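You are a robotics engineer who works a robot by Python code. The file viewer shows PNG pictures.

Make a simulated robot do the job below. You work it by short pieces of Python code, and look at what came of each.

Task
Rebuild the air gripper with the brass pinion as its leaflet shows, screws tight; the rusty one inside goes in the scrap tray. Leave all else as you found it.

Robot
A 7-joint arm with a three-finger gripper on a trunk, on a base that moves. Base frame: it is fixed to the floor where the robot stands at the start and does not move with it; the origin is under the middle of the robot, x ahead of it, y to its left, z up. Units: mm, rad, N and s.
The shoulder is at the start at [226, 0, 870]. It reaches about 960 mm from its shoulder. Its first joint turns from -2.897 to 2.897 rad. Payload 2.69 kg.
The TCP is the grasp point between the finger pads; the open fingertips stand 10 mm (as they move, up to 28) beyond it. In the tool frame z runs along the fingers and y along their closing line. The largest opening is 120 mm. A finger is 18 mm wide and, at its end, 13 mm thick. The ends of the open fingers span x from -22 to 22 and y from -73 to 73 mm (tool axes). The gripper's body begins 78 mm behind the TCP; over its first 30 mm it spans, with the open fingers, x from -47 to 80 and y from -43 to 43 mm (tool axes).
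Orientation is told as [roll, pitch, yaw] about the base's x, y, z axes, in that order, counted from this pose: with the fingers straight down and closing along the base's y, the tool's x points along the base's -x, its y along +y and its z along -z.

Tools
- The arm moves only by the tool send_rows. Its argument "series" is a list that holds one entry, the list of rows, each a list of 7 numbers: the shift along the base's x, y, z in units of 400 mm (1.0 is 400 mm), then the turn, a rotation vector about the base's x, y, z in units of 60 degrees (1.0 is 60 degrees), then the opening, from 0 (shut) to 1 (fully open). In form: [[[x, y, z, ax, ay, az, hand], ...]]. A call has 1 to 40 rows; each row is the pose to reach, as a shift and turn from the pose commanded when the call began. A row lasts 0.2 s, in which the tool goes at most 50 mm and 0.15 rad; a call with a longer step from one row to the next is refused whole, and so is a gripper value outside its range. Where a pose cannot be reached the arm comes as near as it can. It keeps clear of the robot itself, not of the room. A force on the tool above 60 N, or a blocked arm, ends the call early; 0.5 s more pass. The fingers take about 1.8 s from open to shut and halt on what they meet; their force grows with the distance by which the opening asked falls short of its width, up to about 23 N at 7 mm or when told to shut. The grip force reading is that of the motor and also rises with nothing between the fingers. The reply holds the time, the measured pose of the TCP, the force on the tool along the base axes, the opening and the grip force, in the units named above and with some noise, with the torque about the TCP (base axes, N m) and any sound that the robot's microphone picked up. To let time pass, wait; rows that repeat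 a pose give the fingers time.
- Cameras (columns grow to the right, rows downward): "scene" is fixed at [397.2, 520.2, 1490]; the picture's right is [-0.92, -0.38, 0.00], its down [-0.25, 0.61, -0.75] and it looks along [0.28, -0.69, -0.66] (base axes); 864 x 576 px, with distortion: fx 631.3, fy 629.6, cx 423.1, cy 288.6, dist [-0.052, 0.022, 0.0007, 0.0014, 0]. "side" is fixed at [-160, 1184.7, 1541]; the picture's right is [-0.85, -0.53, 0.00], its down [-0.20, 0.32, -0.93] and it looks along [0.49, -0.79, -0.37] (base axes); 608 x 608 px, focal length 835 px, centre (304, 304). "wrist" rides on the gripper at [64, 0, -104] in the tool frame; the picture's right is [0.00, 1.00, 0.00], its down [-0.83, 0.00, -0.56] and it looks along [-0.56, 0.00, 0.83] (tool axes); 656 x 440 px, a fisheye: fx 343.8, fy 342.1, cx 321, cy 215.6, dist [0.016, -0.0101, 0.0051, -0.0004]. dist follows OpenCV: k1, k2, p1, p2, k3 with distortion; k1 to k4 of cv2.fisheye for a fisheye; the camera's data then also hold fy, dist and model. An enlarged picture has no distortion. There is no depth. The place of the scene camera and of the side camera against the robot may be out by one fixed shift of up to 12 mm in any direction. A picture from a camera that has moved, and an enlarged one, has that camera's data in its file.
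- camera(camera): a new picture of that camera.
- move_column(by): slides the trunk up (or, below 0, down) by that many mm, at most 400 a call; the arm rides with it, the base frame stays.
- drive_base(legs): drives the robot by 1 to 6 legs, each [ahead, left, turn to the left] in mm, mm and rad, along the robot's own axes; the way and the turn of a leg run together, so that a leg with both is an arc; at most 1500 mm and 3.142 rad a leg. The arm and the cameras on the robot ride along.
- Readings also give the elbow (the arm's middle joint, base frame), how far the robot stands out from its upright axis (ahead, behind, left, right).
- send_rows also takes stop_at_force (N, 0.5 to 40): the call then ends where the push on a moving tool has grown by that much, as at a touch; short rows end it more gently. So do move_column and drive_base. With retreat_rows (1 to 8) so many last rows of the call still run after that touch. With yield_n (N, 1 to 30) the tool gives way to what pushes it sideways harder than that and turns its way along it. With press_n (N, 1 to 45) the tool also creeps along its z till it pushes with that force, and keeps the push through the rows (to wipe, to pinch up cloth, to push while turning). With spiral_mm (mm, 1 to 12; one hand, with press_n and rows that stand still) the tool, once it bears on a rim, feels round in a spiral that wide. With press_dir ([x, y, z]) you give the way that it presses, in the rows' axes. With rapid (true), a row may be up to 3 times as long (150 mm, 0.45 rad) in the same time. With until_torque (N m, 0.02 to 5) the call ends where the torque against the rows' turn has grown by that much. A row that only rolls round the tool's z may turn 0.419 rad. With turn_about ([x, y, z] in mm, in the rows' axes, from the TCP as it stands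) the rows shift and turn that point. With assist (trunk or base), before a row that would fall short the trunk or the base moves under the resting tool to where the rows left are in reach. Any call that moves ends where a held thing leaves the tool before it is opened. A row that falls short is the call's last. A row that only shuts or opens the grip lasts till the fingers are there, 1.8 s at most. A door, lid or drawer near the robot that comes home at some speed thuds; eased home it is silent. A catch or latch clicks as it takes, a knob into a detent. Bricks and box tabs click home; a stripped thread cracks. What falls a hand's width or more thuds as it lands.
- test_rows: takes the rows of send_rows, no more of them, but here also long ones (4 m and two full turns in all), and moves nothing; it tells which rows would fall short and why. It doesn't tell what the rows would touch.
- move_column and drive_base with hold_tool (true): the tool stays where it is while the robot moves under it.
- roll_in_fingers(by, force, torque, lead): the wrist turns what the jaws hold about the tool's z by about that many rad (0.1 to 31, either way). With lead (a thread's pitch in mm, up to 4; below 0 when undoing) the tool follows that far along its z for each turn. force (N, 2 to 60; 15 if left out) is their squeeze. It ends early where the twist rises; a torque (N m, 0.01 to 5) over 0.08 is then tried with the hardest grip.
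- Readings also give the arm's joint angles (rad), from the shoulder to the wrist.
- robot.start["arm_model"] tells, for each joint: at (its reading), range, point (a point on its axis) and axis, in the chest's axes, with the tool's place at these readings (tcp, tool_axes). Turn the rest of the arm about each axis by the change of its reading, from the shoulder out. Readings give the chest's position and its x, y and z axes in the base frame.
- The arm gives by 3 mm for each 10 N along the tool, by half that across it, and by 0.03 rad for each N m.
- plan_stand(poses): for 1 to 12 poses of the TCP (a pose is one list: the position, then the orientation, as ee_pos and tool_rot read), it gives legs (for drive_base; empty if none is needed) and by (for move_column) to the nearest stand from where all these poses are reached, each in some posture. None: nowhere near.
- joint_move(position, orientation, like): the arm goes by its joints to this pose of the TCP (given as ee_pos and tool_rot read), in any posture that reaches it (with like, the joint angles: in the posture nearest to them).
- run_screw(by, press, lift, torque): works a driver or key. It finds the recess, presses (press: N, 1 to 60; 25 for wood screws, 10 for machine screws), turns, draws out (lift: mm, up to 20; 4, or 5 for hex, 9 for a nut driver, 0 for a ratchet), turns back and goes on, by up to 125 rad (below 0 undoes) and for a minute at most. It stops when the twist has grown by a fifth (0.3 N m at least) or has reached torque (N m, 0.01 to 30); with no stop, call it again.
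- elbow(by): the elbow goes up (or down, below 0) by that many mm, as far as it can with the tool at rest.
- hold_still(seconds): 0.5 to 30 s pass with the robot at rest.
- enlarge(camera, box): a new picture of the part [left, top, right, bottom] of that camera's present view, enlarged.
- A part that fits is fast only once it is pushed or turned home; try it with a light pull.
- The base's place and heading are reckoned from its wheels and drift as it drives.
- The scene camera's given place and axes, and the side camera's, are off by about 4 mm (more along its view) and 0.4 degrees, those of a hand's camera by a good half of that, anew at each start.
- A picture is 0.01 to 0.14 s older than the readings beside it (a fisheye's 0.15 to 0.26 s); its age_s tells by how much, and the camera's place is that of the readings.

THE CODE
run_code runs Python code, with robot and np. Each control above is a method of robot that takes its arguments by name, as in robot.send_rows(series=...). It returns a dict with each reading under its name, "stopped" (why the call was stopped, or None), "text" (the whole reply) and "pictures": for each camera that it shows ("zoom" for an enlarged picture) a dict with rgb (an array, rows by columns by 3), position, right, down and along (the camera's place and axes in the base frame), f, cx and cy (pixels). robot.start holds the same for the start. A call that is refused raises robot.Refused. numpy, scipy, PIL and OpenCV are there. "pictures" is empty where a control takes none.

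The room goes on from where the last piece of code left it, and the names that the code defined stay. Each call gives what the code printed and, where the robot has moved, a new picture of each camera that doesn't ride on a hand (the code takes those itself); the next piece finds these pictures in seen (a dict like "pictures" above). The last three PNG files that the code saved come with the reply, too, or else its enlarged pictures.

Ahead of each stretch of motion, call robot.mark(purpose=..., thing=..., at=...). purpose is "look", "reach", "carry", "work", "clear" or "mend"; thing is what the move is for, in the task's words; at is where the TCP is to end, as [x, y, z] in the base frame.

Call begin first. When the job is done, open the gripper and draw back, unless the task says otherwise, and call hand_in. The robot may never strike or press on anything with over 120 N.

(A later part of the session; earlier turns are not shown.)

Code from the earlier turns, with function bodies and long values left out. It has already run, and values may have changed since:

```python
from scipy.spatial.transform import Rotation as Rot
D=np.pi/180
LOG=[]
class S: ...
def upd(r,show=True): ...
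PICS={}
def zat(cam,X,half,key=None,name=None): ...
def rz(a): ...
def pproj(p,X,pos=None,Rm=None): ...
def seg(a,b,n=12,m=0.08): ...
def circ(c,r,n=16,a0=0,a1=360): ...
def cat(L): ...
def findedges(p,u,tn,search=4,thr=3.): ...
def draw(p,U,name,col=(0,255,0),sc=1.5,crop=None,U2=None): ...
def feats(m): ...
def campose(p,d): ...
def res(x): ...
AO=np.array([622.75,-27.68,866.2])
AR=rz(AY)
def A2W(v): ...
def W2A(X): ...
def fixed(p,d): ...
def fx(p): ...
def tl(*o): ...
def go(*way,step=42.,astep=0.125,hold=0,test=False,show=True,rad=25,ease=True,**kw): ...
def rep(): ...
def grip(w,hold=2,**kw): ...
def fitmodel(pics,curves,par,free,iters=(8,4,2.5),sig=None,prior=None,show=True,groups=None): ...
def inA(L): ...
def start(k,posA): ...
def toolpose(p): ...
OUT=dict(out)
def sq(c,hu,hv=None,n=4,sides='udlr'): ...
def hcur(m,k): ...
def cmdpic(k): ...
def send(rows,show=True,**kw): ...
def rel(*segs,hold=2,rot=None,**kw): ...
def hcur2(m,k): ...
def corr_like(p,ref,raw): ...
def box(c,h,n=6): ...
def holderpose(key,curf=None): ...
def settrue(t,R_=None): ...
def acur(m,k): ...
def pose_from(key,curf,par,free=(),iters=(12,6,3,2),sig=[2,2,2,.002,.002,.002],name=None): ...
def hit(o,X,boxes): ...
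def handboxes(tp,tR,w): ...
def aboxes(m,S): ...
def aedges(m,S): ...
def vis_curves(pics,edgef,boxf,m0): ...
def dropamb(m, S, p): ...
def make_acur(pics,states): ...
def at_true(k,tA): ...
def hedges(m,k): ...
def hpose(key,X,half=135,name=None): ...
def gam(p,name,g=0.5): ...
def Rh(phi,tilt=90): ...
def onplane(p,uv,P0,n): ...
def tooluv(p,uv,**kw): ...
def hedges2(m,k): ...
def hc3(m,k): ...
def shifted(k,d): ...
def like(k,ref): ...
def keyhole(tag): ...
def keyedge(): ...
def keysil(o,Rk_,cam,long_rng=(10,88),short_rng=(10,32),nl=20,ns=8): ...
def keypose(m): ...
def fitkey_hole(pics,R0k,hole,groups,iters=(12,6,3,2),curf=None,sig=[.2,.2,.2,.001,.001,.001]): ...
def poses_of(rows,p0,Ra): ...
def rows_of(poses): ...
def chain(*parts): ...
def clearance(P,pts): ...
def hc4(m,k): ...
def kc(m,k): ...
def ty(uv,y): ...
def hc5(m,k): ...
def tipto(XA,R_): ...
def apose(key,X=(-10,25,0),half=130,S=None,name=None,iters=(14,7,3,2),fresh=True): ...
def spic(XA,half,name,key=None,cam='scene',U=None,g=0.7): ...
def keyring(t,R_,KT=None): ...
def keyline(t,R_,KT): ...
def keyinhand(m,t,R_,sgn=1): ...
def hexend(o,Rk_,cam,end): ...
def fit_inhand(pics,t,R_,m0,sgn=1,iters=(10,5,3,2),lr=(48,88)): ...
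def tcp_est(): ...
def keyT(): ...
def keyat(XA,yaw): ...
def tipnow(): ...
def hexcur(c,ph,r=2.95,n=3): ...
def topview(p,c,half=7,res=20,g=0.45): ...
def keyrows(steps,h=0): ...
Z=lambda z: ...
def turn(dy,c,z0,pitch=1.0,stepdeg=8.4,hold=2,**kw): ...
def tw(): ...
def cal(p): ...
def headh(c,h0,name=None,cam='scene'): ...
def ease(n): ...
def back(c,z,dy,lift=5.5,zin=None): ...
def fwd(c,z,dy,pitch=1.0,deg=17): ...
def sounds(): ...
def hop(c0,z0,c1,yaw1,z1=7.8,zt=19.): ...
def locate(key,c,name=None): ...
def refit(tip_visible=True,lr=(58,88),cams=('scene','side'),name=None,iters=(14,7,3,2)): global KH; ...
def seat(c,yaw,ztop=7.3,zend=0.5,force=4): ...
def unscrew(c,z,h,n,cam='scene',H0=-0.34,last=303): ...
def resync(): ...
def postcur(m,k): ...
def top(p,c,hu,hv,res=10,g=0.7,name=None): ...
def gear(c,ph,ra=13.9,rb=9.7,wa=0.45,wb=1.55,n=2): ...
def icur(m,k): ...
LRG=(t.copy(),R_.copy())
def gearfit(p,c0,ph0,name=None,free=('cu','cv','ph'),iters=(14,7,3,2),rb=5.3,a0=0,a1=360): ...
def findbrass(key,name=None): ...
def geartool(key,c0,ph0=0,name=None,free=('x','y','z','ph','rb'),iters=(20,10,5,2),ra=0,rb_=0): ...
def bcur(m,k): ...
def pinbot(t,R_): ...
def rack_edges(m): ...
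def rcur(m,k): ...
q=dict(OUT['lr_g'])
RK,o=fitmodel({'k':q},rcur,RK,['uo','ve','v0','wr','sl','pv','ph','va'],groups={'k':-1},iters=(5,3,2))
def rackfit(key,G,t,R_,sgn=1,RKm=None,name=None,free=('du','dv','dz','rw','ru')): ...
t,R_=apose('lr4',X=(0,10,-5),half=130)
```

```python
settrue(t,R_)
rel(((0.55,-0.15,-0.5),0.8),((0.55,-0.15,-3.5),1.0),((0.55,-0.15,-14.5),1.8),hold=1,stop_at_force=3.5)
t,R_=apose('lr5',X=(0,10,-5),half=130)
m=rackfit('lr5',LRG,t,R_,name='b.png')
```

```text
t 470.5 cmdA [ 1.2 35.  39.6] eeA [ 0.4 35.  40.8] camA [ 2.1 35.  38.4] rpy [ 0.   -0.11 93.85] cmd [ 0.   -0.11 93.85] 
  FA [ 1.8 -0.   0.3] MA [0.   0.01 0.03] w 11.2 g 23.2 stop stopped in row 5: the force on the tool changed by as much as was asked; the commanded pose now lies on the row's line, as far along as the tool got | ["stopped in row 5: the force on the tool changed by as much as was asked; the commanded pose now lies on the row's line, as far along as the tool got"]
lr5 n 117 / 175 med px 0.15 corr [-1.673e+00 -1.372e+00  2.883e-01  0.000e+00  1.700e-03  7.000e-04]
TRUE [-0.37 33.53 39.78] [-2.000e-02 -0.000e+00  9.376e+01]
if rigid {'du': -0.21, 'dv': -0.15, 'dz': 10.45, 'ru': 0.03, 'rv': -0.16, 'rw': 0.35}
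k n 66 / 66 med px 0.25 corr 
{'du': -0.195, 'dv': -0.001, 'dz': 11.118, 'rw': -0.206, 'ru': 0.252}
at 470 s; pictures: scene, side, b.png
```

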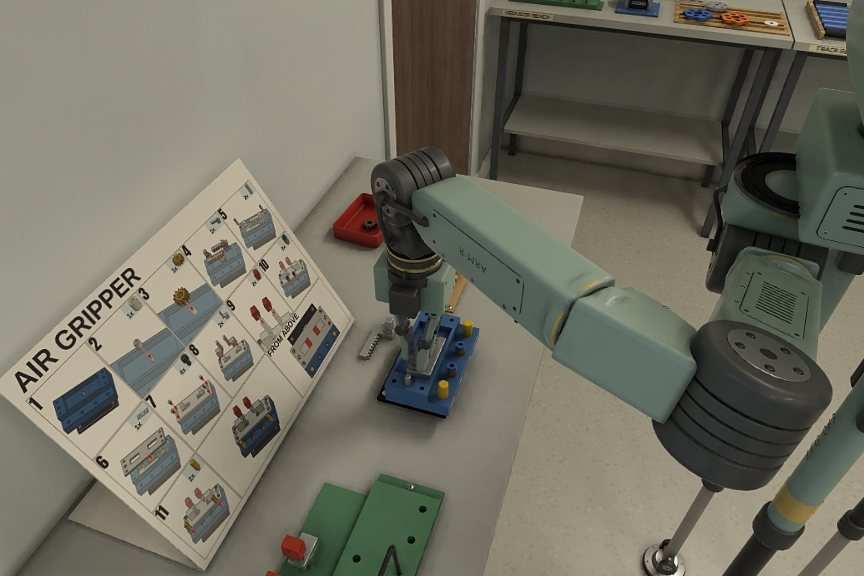

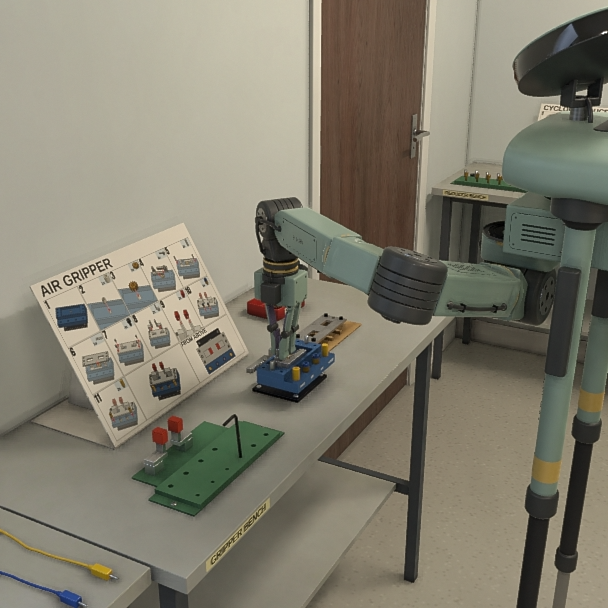

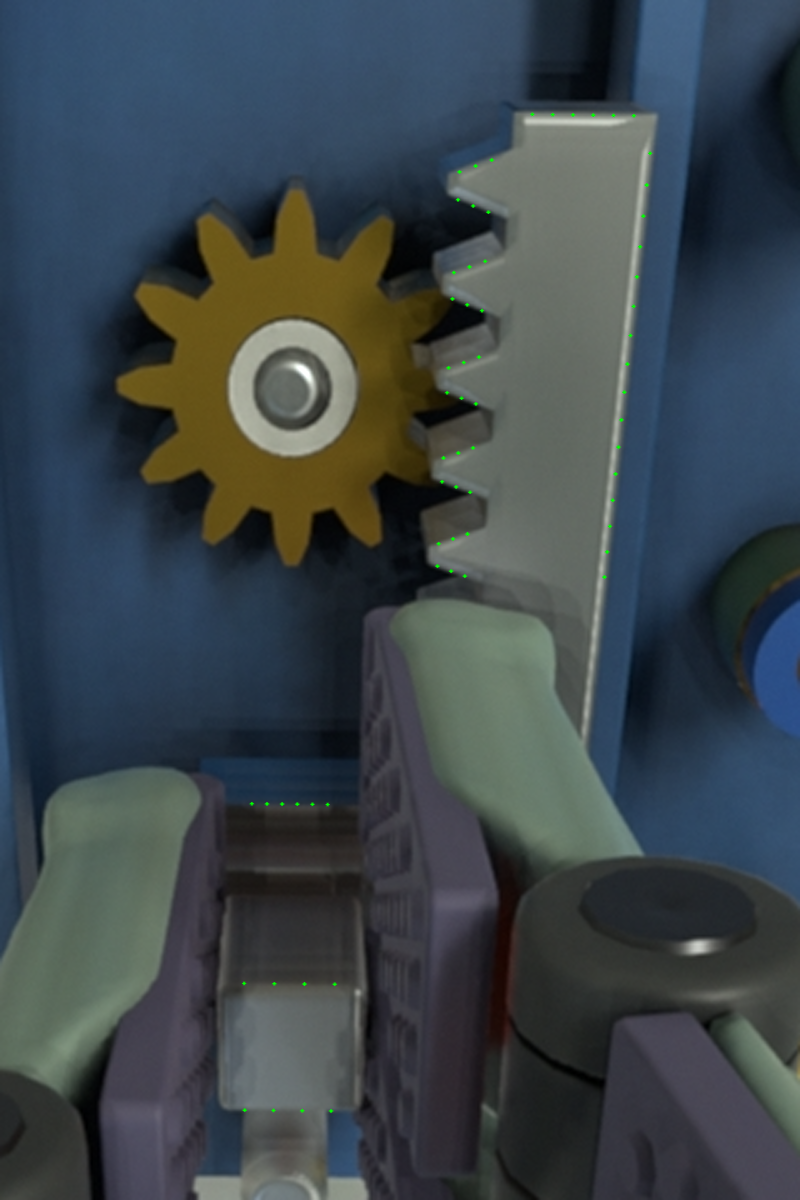

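```python
settrue(t,R_)
rel(((0.45,-0.1,0),0.25),((0.45,-0.1,-3),0.8),((0.45,-0.1,-13),1.8),hold=1,stop_at_force=4)
t,R_=apose('lr6',X=(0,10,-5),half=130)
m=rackfit('lr6',LRG,t,R_,name='b.png')
```

```text
t 472.7 cmdA [ 3.  33.6 37.4] eeA [ 2.2 33.9 37.2] camA [ 3.8 33.4 37.5] rpy [ 0.   -0.11 93.85] cmd [ 0.   -0.11 93.85] 
  FA [-0.7  0.5 -1.4] MA [ 0.04 -0.03 -0.01] w 11.2 g 23.6 stop stopped in row 8: the force on the tool changed by as much as was asked; the commanded pose now lies on the row's line, as far along as the tool got | ["stopped in row 8: the force on the tool changed by as much as was asked; the commanded pose now lies on the row's line, as far along as the tool got"]
lr6 n 116 / 170 med px 0.12 corr [-2.1407e+00 -4.7710e-01  8.8200e-02  2.0000e-04  1.1000e-03  2.0000e-04]
TRUE [ 1.13 33.21 37.39] [-1.100e-01 -6.000e-02  9.376e+01]
if rigid {'du': 1.35, 'dv': -0.42, 'dz': 8.06, 'ru': 0.09, 'rv': -0.25, 'rw': 0.36}
k n 63 / 66 med px 0.27 corr 
{'du': 1.357, 'dv': -0.857, 'dz': 10.326, 'rw': -1.097, 'ru': -0.137}
at 473 s; pictures: scene, side, b.png
```

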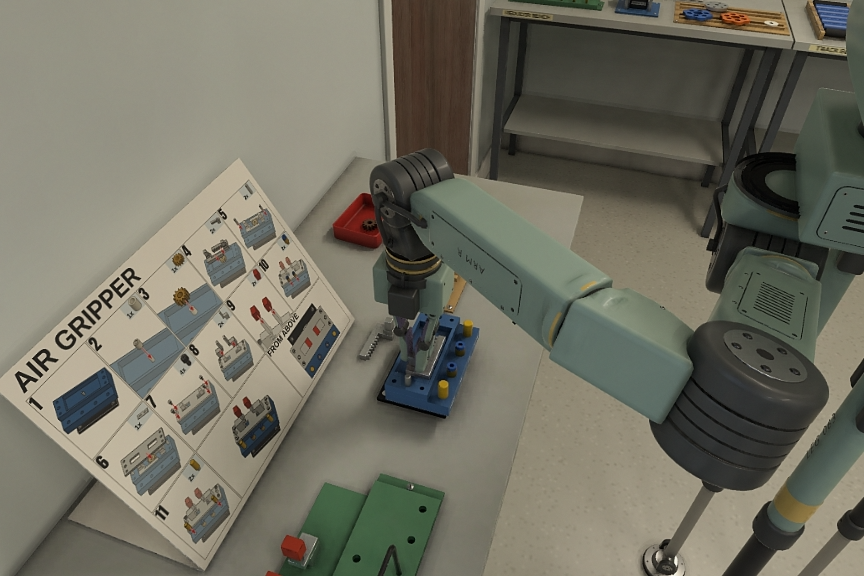

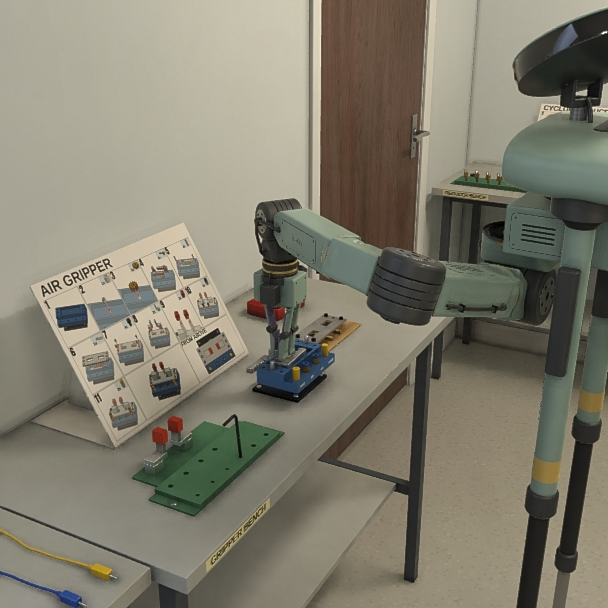

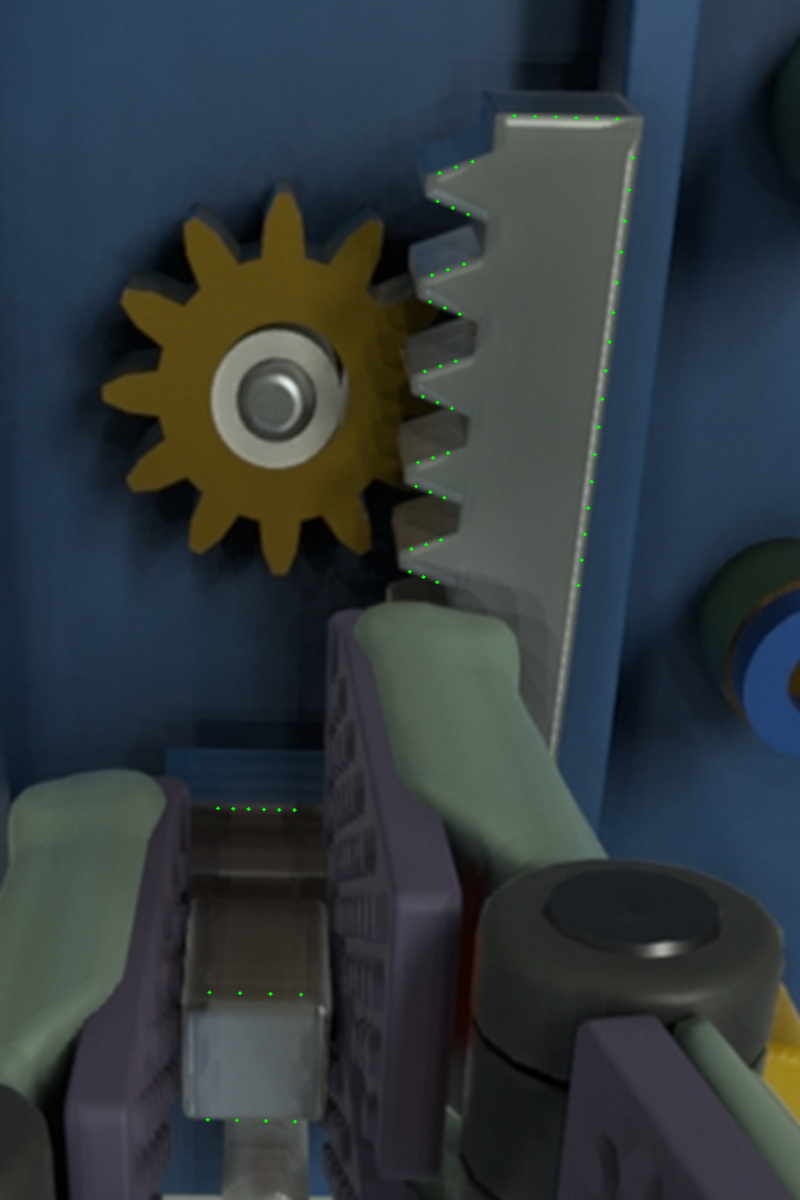

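```python
def rackfit(key,G,t,R_,sgn=1,RKm=None,name=None,free=('du','dv','dz','rw','ru'),init=None,pr=3.0,iters=(5,3,2)):
    RKm=RKm or RK; X0,T0=rack_edges(RKm); S=np.diag([sgn,sgn,1.]); X0=X0@S; T0=T0@S; piv=np.array((0,40.*sgn,-16.3))
    Rr=AR.T@R_@G[1].T@AR; c=W2A(t)+Rr@(piv-W2A(G[0]))-piv; rv=Rot.from_matrix(Rr).as_rotvec()/D
    def cur(m,k):
        Q=Rot.from_rotvec(np.array([m['ru'],m['rv'],m['rw']])*D).as_matrix()
        return ((X0-piv)@Q.T+piv+[m['du'],m['dv'],m['dz']])@AR.T+AO,T0@Q.T@AR.T
    q=dict(OUT[key]); q.pop('w',None); par=dict(du=c[0],dv=c[1],dz=c[2],ru=rv[0],rv=rv[1],rw=rv[2]); print('if rigid',{k:round(float(v),2) for k,v in par.items()})
    if init:
        for k,v in init.items(): par[k]+=v
    m,o=fitmodel({'k':q},cur,par,list(free),groups={'k':-1},iters=iters,prior={'ru':(par['ru'],pr),'dz':(par['dz'],1.0)})
    if name: draw(o['k'],o['k']['U'],name,sc=2.5,crop=(200,100,520,580))
    m['rig']=dict(du=c[0],dv=c[1],dz=c[2],ru=rv[0],rv=rv[1],rw=rv[2]); return m
m=rackfit('lr6',LRG,t,R_,name='b.png',init=dict(ru=-3,dv=-1.2,dz=0.5))
m=rackfit('lr6',LRG,t,R_,init=dict(ru=-3,dv=-1.2,dz=0.5),free=('du','dv','dz','rw','ru','rv'))
pm=gearfit({k:v for k,v in OUT['lr6'].items() if k!='w'},(0,0,-6.1),0,free=('cu','cv','ph'),iters=(5,3,2),rb=5.1)
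spic((-5,10,0),35,'a.png'); spic((-5,10,0),40,'c.png',cam='side')
```

```text
if rigid {'du': 1.35, 'dv': -0.42, 'dz': 8.06, 'ru': 0.09, 'rv': -0.25, 'rw': 0.36}
k n 65 / 66 med px 0.43 corr 
{'du': 0.679, 'dv': -1.105, 'dz': 8.728, 'rw': 0.116, 'ru': -2.793}
if rigid {'du': 1.35, 'dv': -0.42, 'dz': 8.06, 'ru': 0.09, 'rv': -0.25, 'rw': 0.36}
k n 65 / 66 med px 0.36 corr 
{'du': 1.001, 'dv': -0.773, 'dz': 9.556, 'rw': -0.05, 'ru': -1.369, 'rv': -1.703}
k n 82 / 96 med px 0.79 corr 
{'cu': -0.488, 'cv': -0.529, 'ph': 0.081}
at 473 s; pictures: b.png, a.png, c.png
```

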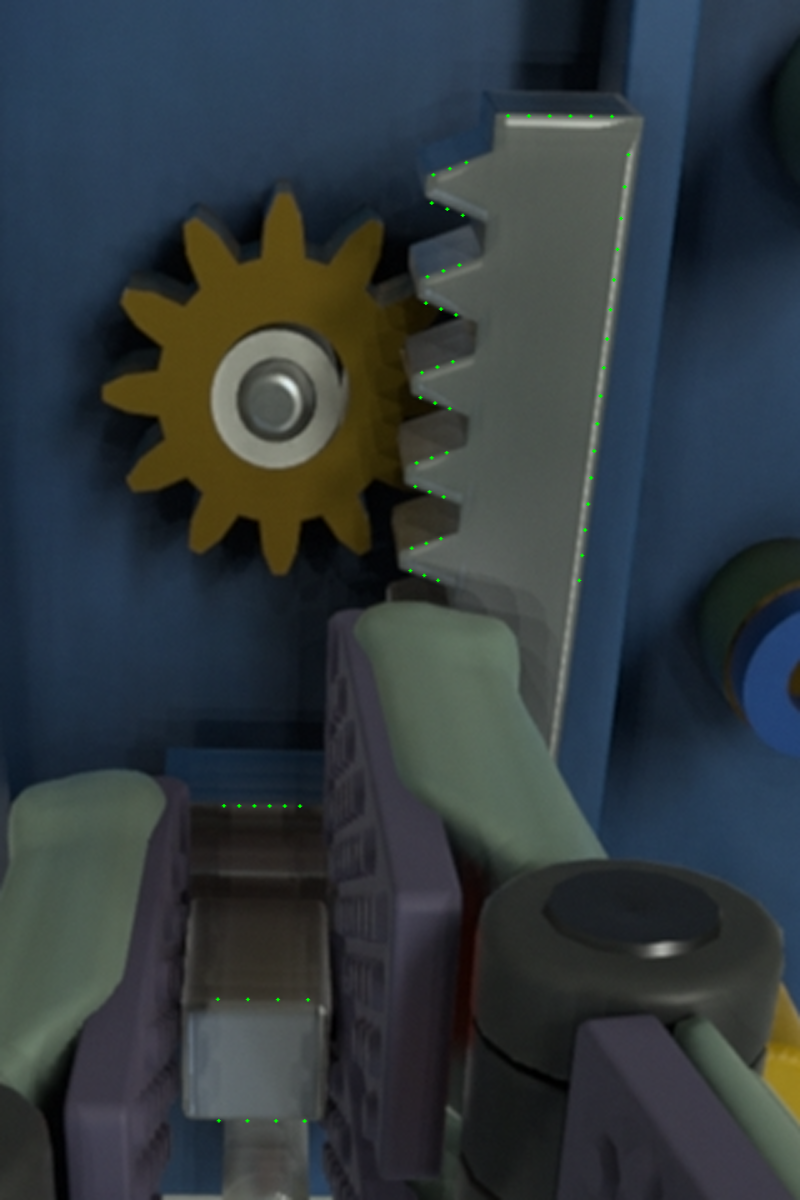

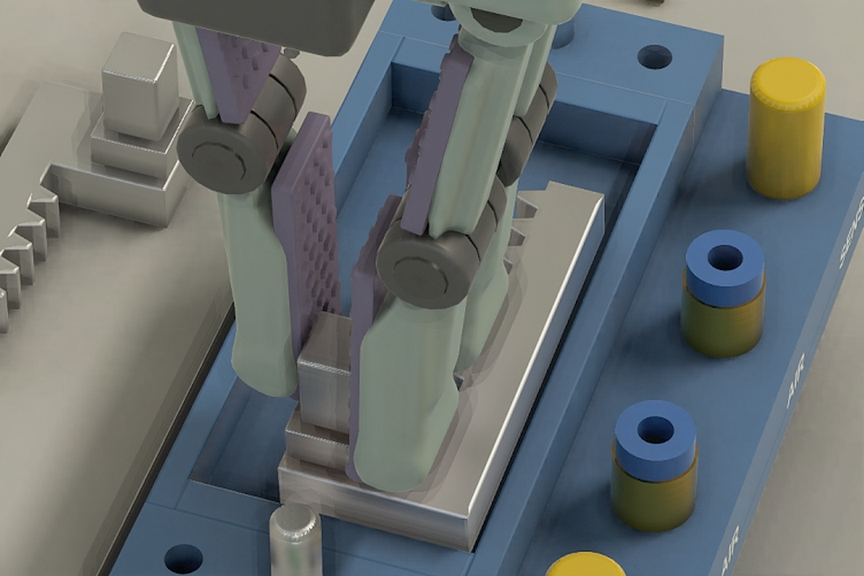

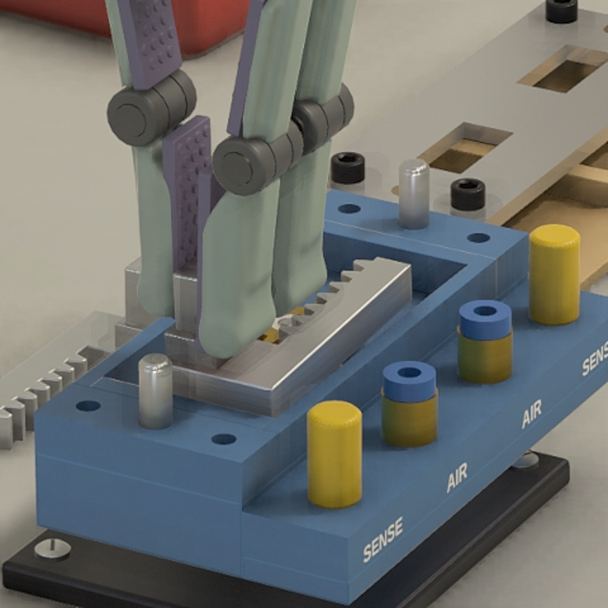

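```python
def rack_out(m,sgn=1):
    z=-6.8; uo=m['UO']; ve=m['VE']; vf=-19.6
    L=[seg((uo,vf,z),(uo,ve,z),24,.04),seg((uo,ve,z),(0,ve,z),10,.05),seg((uo,vf,z),(-14.5,vf,z),5,.1),seg((uo,ve,z),(uo,ve,z-7),4,.1),seg((uo,vf,z),(uo,vf,z-8),4,.1),seg((8,ve,z),(8,ve,z-6),4,.1)]
    return cat(L)
def rackfit3(key,G,t,R_,init,sgn=1,free=('du','dv','dz','rw','ru','rv'),iters=(8,5,3,2),names=('a.png','b.png','c.png')):
    S=np.diag([sgn,sgn,1.]); piv=np.array((0,40.*sgn,-16.3))
    q=dict(OUT[key]); q.pop('w',None)
    pics={'w':q,'s':cal(zat('scene',A2W((-5*sgn,10*sgn,0)),35)),'d':cal(zat('side',A2W((-5*sgn,10*sgn,0)),40))}
    def cur(m,k):
        X0,T0=rack_edges(RK) if k=='w' else rack_out(m); X0=X0@S; T0=T0@S
        Q=Rot.from_rotvec(np.array([m['ru'],m['rv'],m['rw']])*D).as_matrix()
        return ((X0-piv)@Q.T+piv+[m['du'],m['dv'],m['dz']])@AR.T+AO,T0@Q.T@AR.T
    par=dict(UO=-24.,VE=50.,**init)
    m,o=fitmodel(pics,cur,par,list(free),groups={k:-1 for k in pics},iters=iters)
    for k,n in zip(('w','s','d'),names): draw(o[k],o[k]['U'],n,sc=1.4)
    return m
m=rackfit3('lr6',LRG,t,R_,dict(du=1.1,dv=-0.9,dz=9,rw=0,ru=-2.5,rv=-0.5),free=('du','dv','dz','rw','ru','rv','UO','VE'))
```

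```text
w n 64 / 66 med px 0.3 corr 
s n 51 / 51 med px 0.26 corr 
d n 50 / 51 med px 0.56 corr 
{'du': 1.534, 'dv': -2.057, 'dz': 8.913, 'rw': -0.873, 'ru': -4.741, 'rv': -0.355, 'UO': -24.054, 'VE': 49.925}
at 473 s; pictures: a.png, b.png, c.png
```

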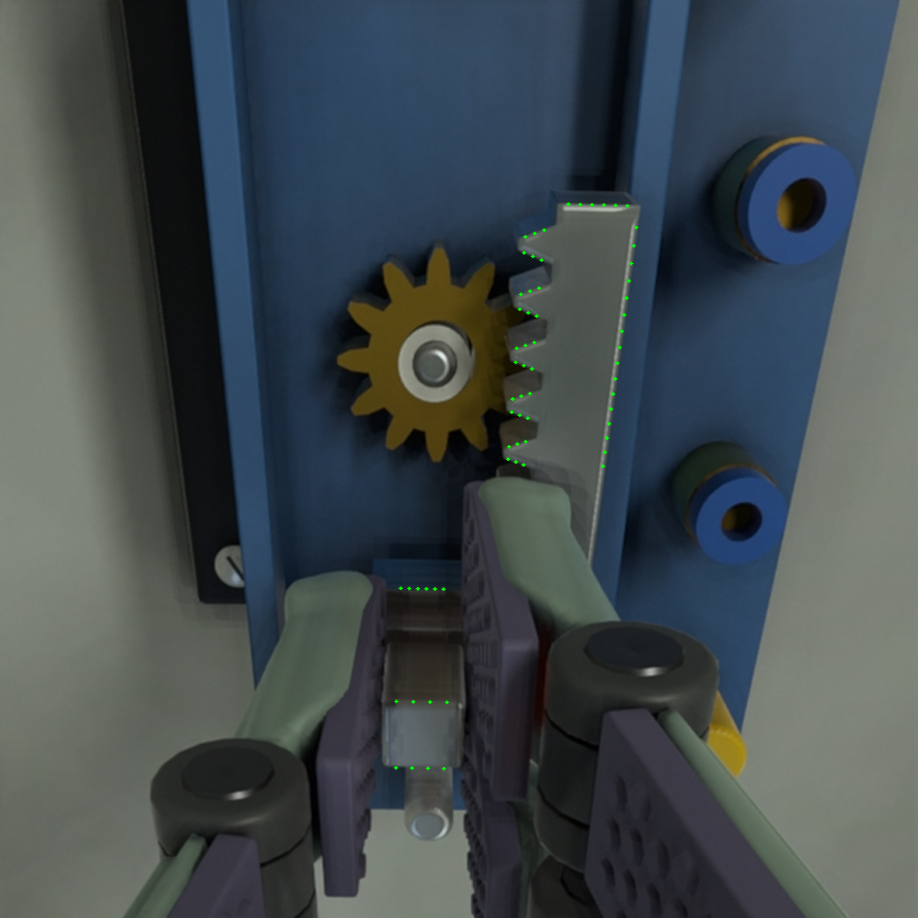

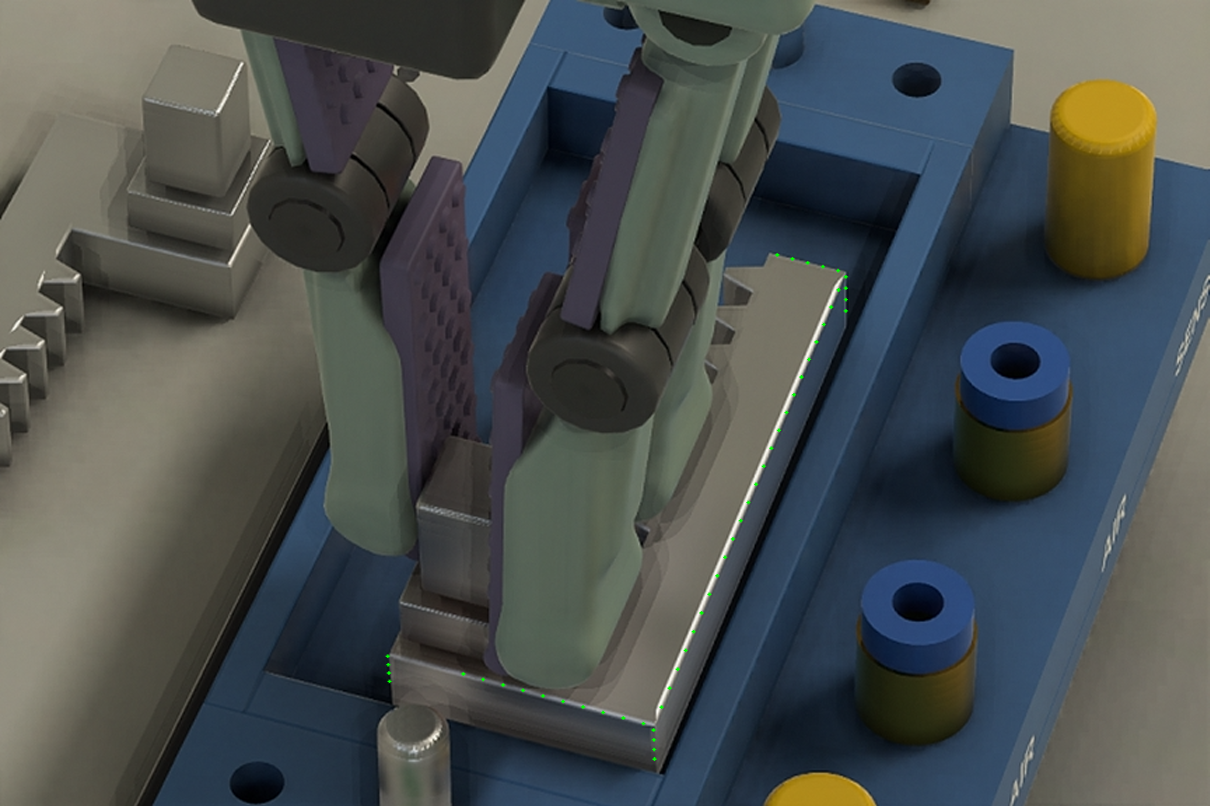

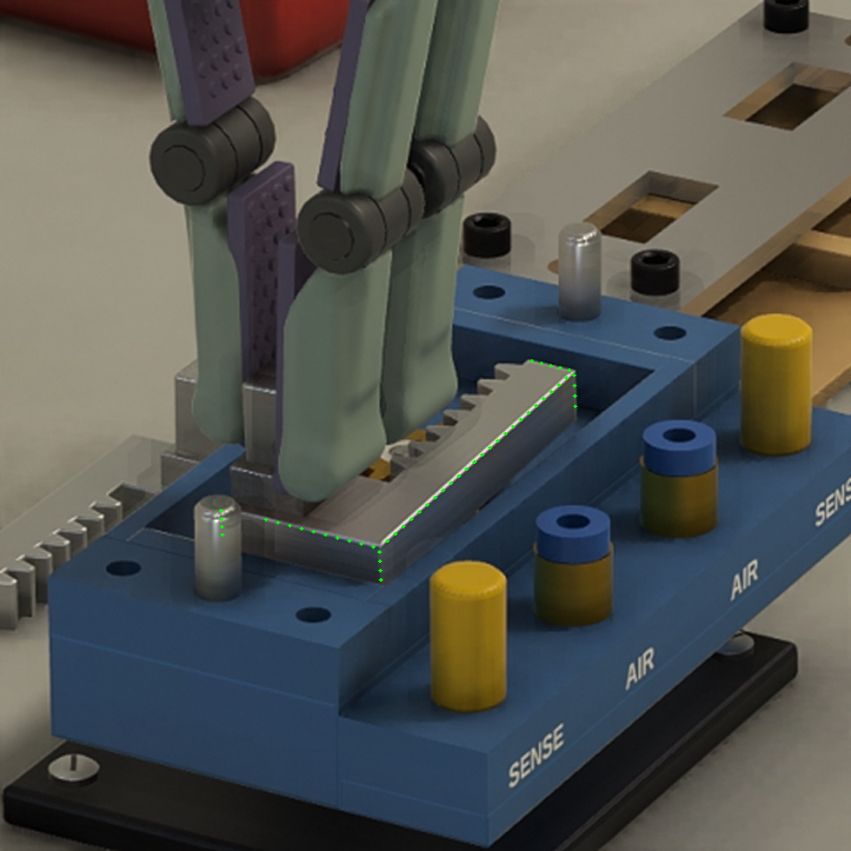

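```python
upd(robot.hold_still(seconds=0.5),False); rep()
t,R_=apose('lr7',X=(0,10,-5),half=130)
m=rackfit3('lr7',LRG,t,R_,{k:m[k] for k in ('du','dv','dz','rw','ru','rv')},free=('du','dv','dz','rw','ru','rv'))
pm=gearfit({k:v for k,v in OUT['lr7'].items() if k!='w'},(0,0,-6.1),0,free=('cu','cv','ph'),iters=(5,3,2),rb=5.1)
zat('wrist',A2W((-5,0,-6)),45,'z','a.png'); gam(PICS['z'],'a.png',0.6)
```

```text
t 473.2 cmdA [ 3.  33.6 37.4] eeA [ 0.9 32.4 36.9] camA [ 1.8 33.  36. ] rpy [-0.11 -0.11 93.85] cmd [ 0.   -0.11 93.85] 
  FA [-0.6 -0.2 -1.2] MA [-0.01 -0.02 -0.01] w 11.2 g 22.6 stop None | []
lr7 n 117 / 170 med px 0.13 corr [-2.1301e+00 -3.0340e-01  1.1240e-01 -1.0000e-04 -6.0000e-04  2.0000e-03]
TRUE [ 0.94 33.31 37.38] [-1.100e-01 -3.000e-02  9.377e+01]
w n 62 / 66 med px 0.58 corr 
s n 50 / 51 med px 0.8 corr 
d n 50 / 51 med px 0.77 corr 
{'du': 0.886, 'dv': -1.652, 'dz': 9.703, 'rw': 0.249, 'ru': -4.629, 'rv': -3.294}
k n 85 / 96 med px 0.8 corr 
{'cu': -0.484, 'cv': -0.552, 'ph': 0.137}
at 473 s; pictures: scene, side, b.png, c.png, a.png
```

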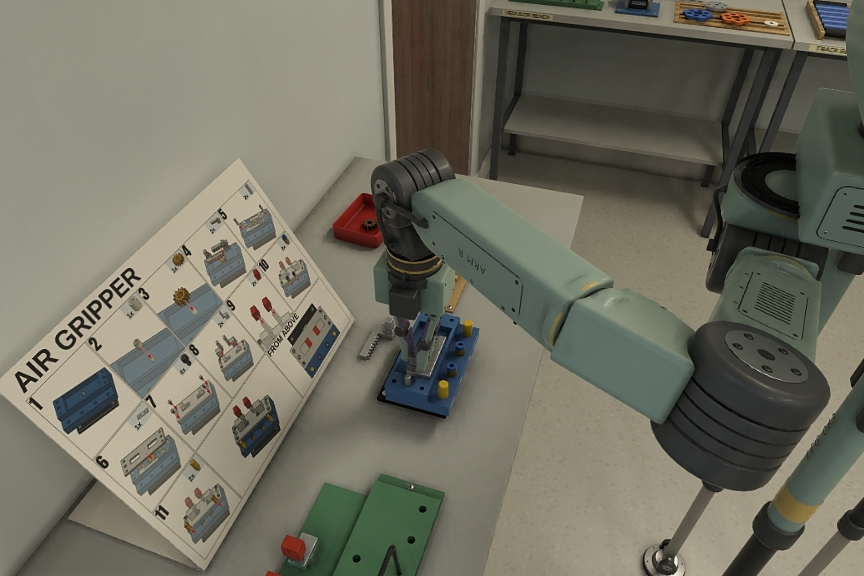

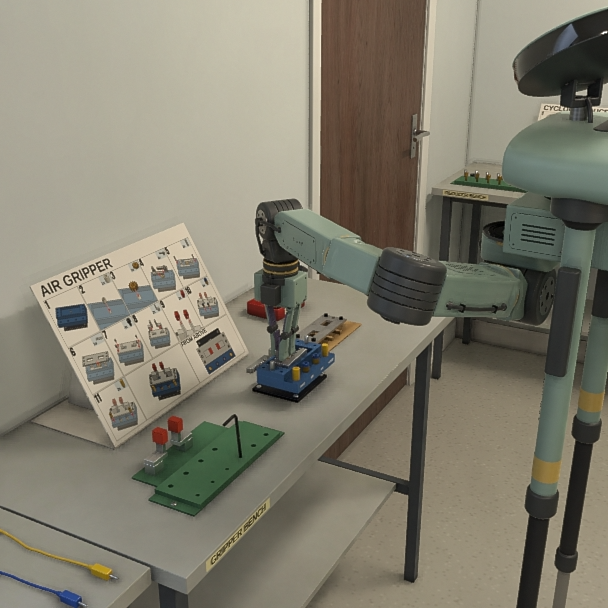

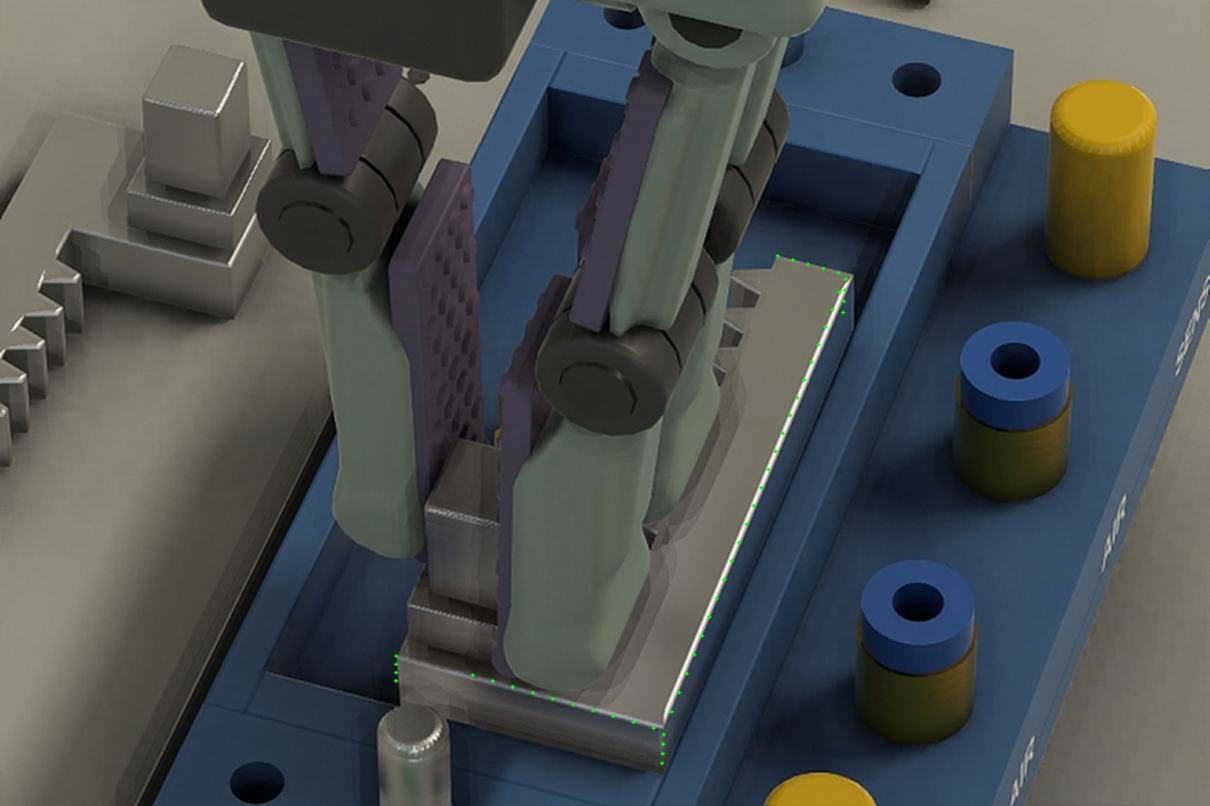

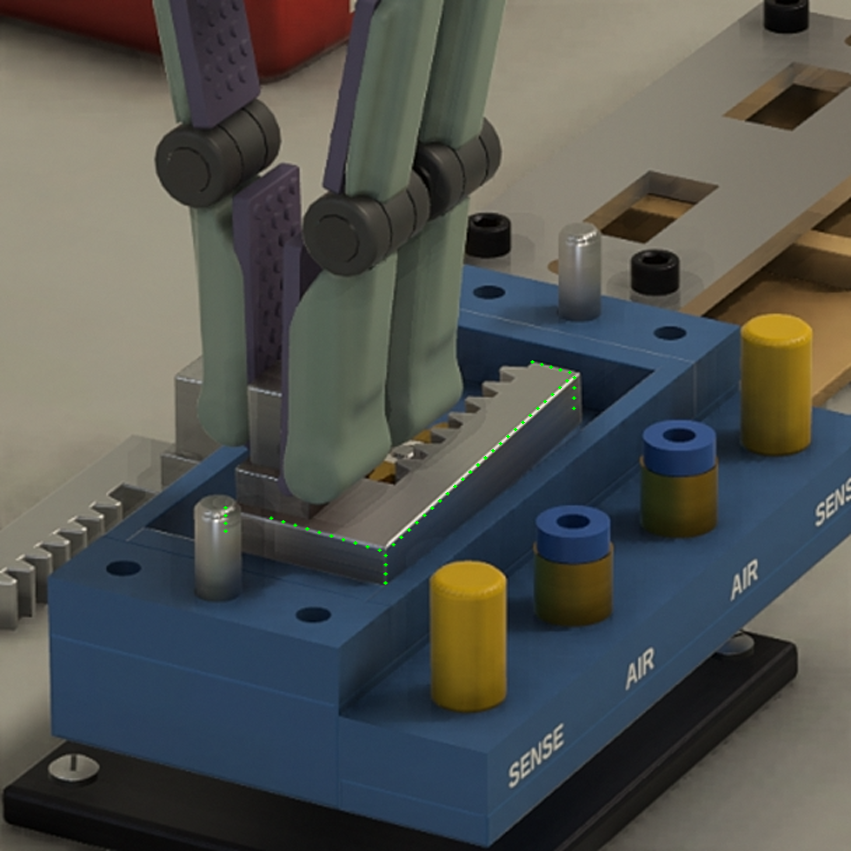

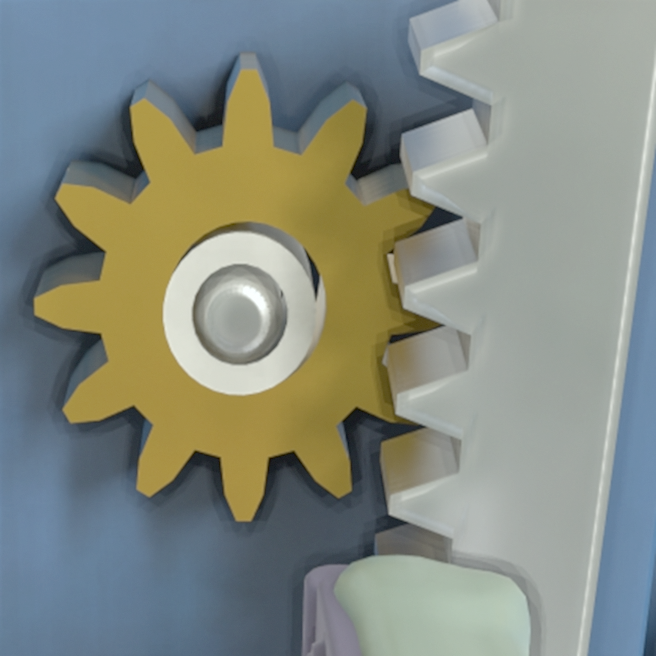

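```python
def rackfit2(init,sgn=1,free=('du','dv','dz','ru'),iters=(8,5,3,2),names=('a.png','b.png')):
    S=np.diag([sgn,sgn,1.]); piv=np.array((0,40.*sgn,-16.3))
    pics={'s':cal(zat('scene',A2W((-5*sgn,10*sgn,0)),35)),'d':cal(zat('side',A2W((-5*sgn,10*sgn,0)),40))}
    def cur(m,k):
        X0,T0=rack_out(m); X0=X0@S; T0=T0@S
        Q=Rot.from_rotvec(np.array([m['ru'],m['rv'],m['rw']])*D).as_matrix()
        return ((X0-piv)@Q.T+piv+[m['du'],m['dv'],m['dz']])@AR.T+AO,T0@Q.T@AR.T
    par=dict(UO=-24.,VE=50.,**init)
    m,o=fitmodel(pics,cur,par,list(free),groups={k:-1 for k in pics},iters=iters)
    for k,n in zip(('s','d'),names):
        if n: draw(o[k],o[k]['U'],n,sc=1.4)
    return m
ms=rackfit2(dict(du=0.5,dv=-2,dz=8.9,rw=-0.5,ru=-4.7,rv=-0.3),free=('du','dv','dz','ru','rw'))
m=rackfit('lr7',LRG,t,R_,init=dict(ru=-4.7,dv=-1.7,dz=0.8,rw=-1.0),pr=0.3,name='c.png')
for k in ('lr6','lr7'): print(k,PICS[k].get('age_s'))
print([ (l['time_s'],l['ee_pos']) for l in LOG[-5:]])
```

```text
s n 50 / 51 med px 0.25 corr 
d n 50 / 51 med px 0.43 corr 
{'du': 0.565, 'dv': -2.477, 'dz': 8.506, 'ru': -4.611, 'rw': -0.805}
if rigid {'du': 1.17, 'dv': -0.35, 'dz': 8.04, 'ru': 0.06, 'rv': -0.25, 'rw': 0.36}
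k n 66 / 66 med px 0.2 corr 
{'du': 1.039, 'dv': -1.605, 'dz': 8.671, 'rw': -0.629, 'ru': -4.001}
lr6 0.232
lr7 0.208
[(467.6, [622.6, 6.4, 910.4]), (469.0, [620.8, 7.7, 908.0]), (470.5, [620.9, 7.3, 907.0]), (472.7, [622.8, 6.3, 903.4]), (473.2, [621.6, 4.7, 903.1])]
at 473 s; pictures: a.png, b.png, c.png
```

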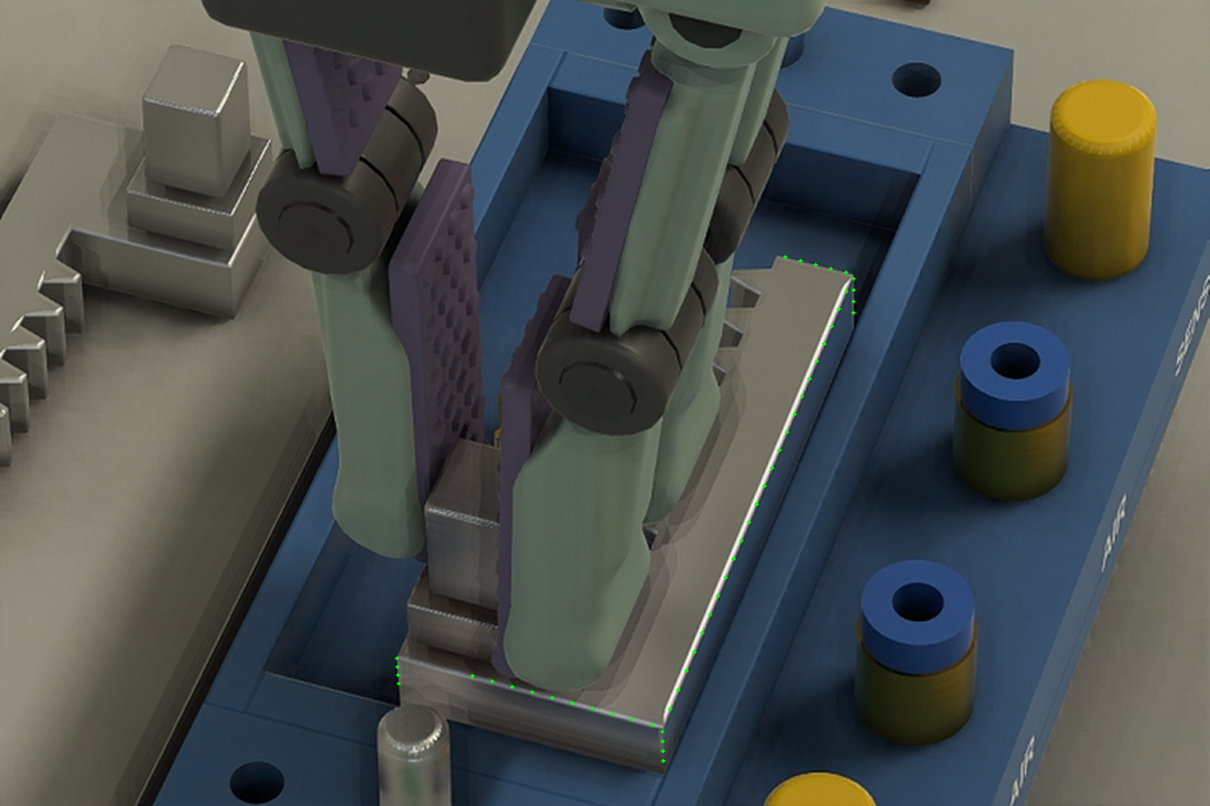

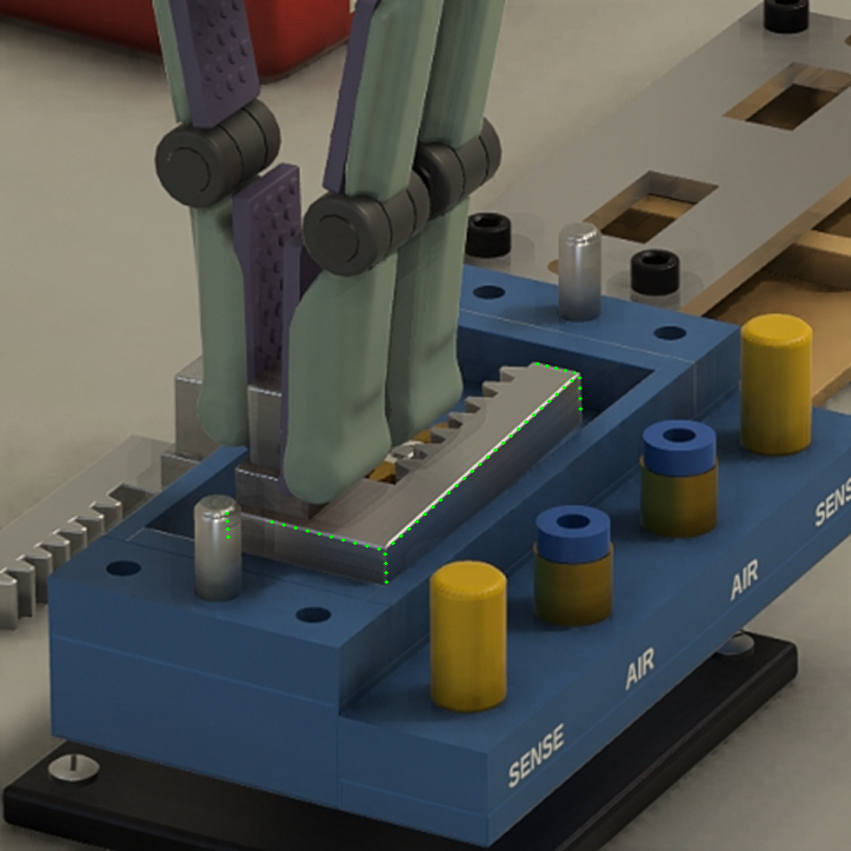

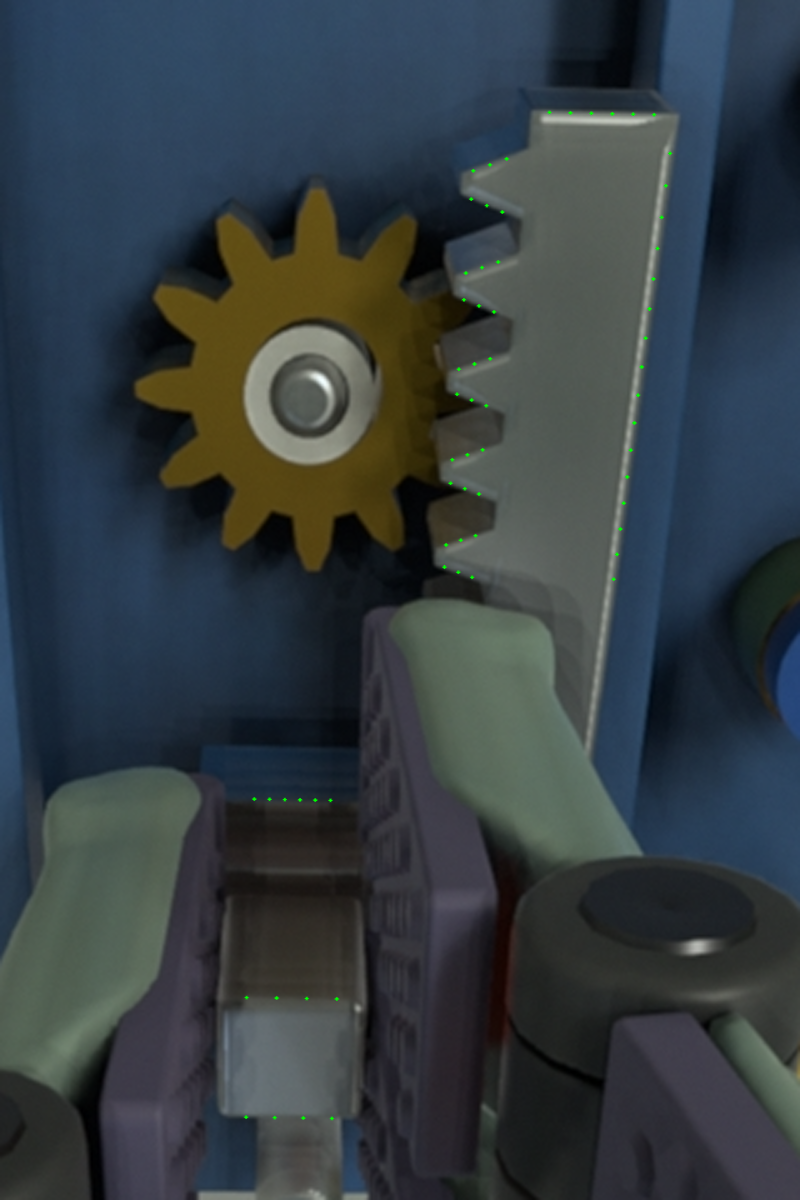

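```python
def pivrows(off,keys,h=0):
    """keys: (shift of the pivot in A, rotvec deg in A, number of rows); off: pivot from the TCP in A"""
    rows=[]; s0=np.zeros(3); r0=np.zeros(3); off=np.array(off,float)
    for s1,r1,n in keys:
        s1=np.array(s1,float); r1=np.array(r1,float)
        for i in range(1,n+1):
            s=s0+(s1-s0)*i/n; r_=r0+(r1-r0)*i/n; d=s+off-Rot.from_rotvec(r_*D).apply(off)
            rows.append([float(v) for v in np.r_[AR@d/400,AR@r_/60,h/120]])
        s0,r0=s1,r1
    return rows
robot.mark(purpose='mend',thing='left rack',at=[float(x) for x in LRG[0]])
rows=pivrows((0.1,4.8,-45),[((-0.3,2.1,0),(0,0,0.75),3),((-0.3,2.1,-3),(1.6,0,0.75),4),((-0.3,2.1,-7),(4.4,0,0.75),4),((-0.3,2.1,-10.5),(4.4,0,0.75),4)])
r=send(rows+[rows[-1]],stop_at_force=3)
t,R_=apose('lr8',X=(0,10,-5),half=130,name='c.png')
dz=W2A(t)[2]-29.3+0.6; f=np.clip((8.5-dz)/7,0,1)
ms=rackfit2(dict(du=0.2,dv=-0.4,dz=dz,rw=0,ru=-4.6*(1-f),rv=-0.3),free=('du','dv','dz','ru','rw'),iters=(14,8,4,2))
```

```text
t 475.1 cmdA [ 1.8 35.7 35.1] eeA [ 1.3 35.6 35.4] camA [ 2.4 35.8 34.8] rpy [-6.00e-02 -7.40e-01  9.46e+01] cmd [-6.00e-02 -7.40e-01  9.46e+01] 
  FA [ 0.2 -0.9  0.2] MA [ 0.02 -0.    0.  ] w 11.2 g 22.6 stop stopped in row 7: the force on the tool changed by as much as was asked; the commanded pose now lies on the row's line, as far along as the tool got | ["stopped in row 7: the force on the tool changed by as much as was asked; the commanded pose now lies on the row's line, as far along as the tool got"]
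lr8 n 117 / 172 med px 0.14 corr [-1.3647e+00 -9.1340e-01  7.3600e-01  1.0000e-04  1.0000e-03  1.2000e-03]
TRUE [ 0.5  34.61 35.69] [ 4.000e-02 -5.900e-01  9.437e+01]
s n 51 / 51 med px 0.32 corr 
d n 46 / 51 med px 0.46 corr 
{'du': 0.542, 'dv': -0.638, 'dz': 7.354, 'ru': -5.203, 'rw': -0.159}
at 475 s; pictures: scene, side, c.png, a.png, b.png
```

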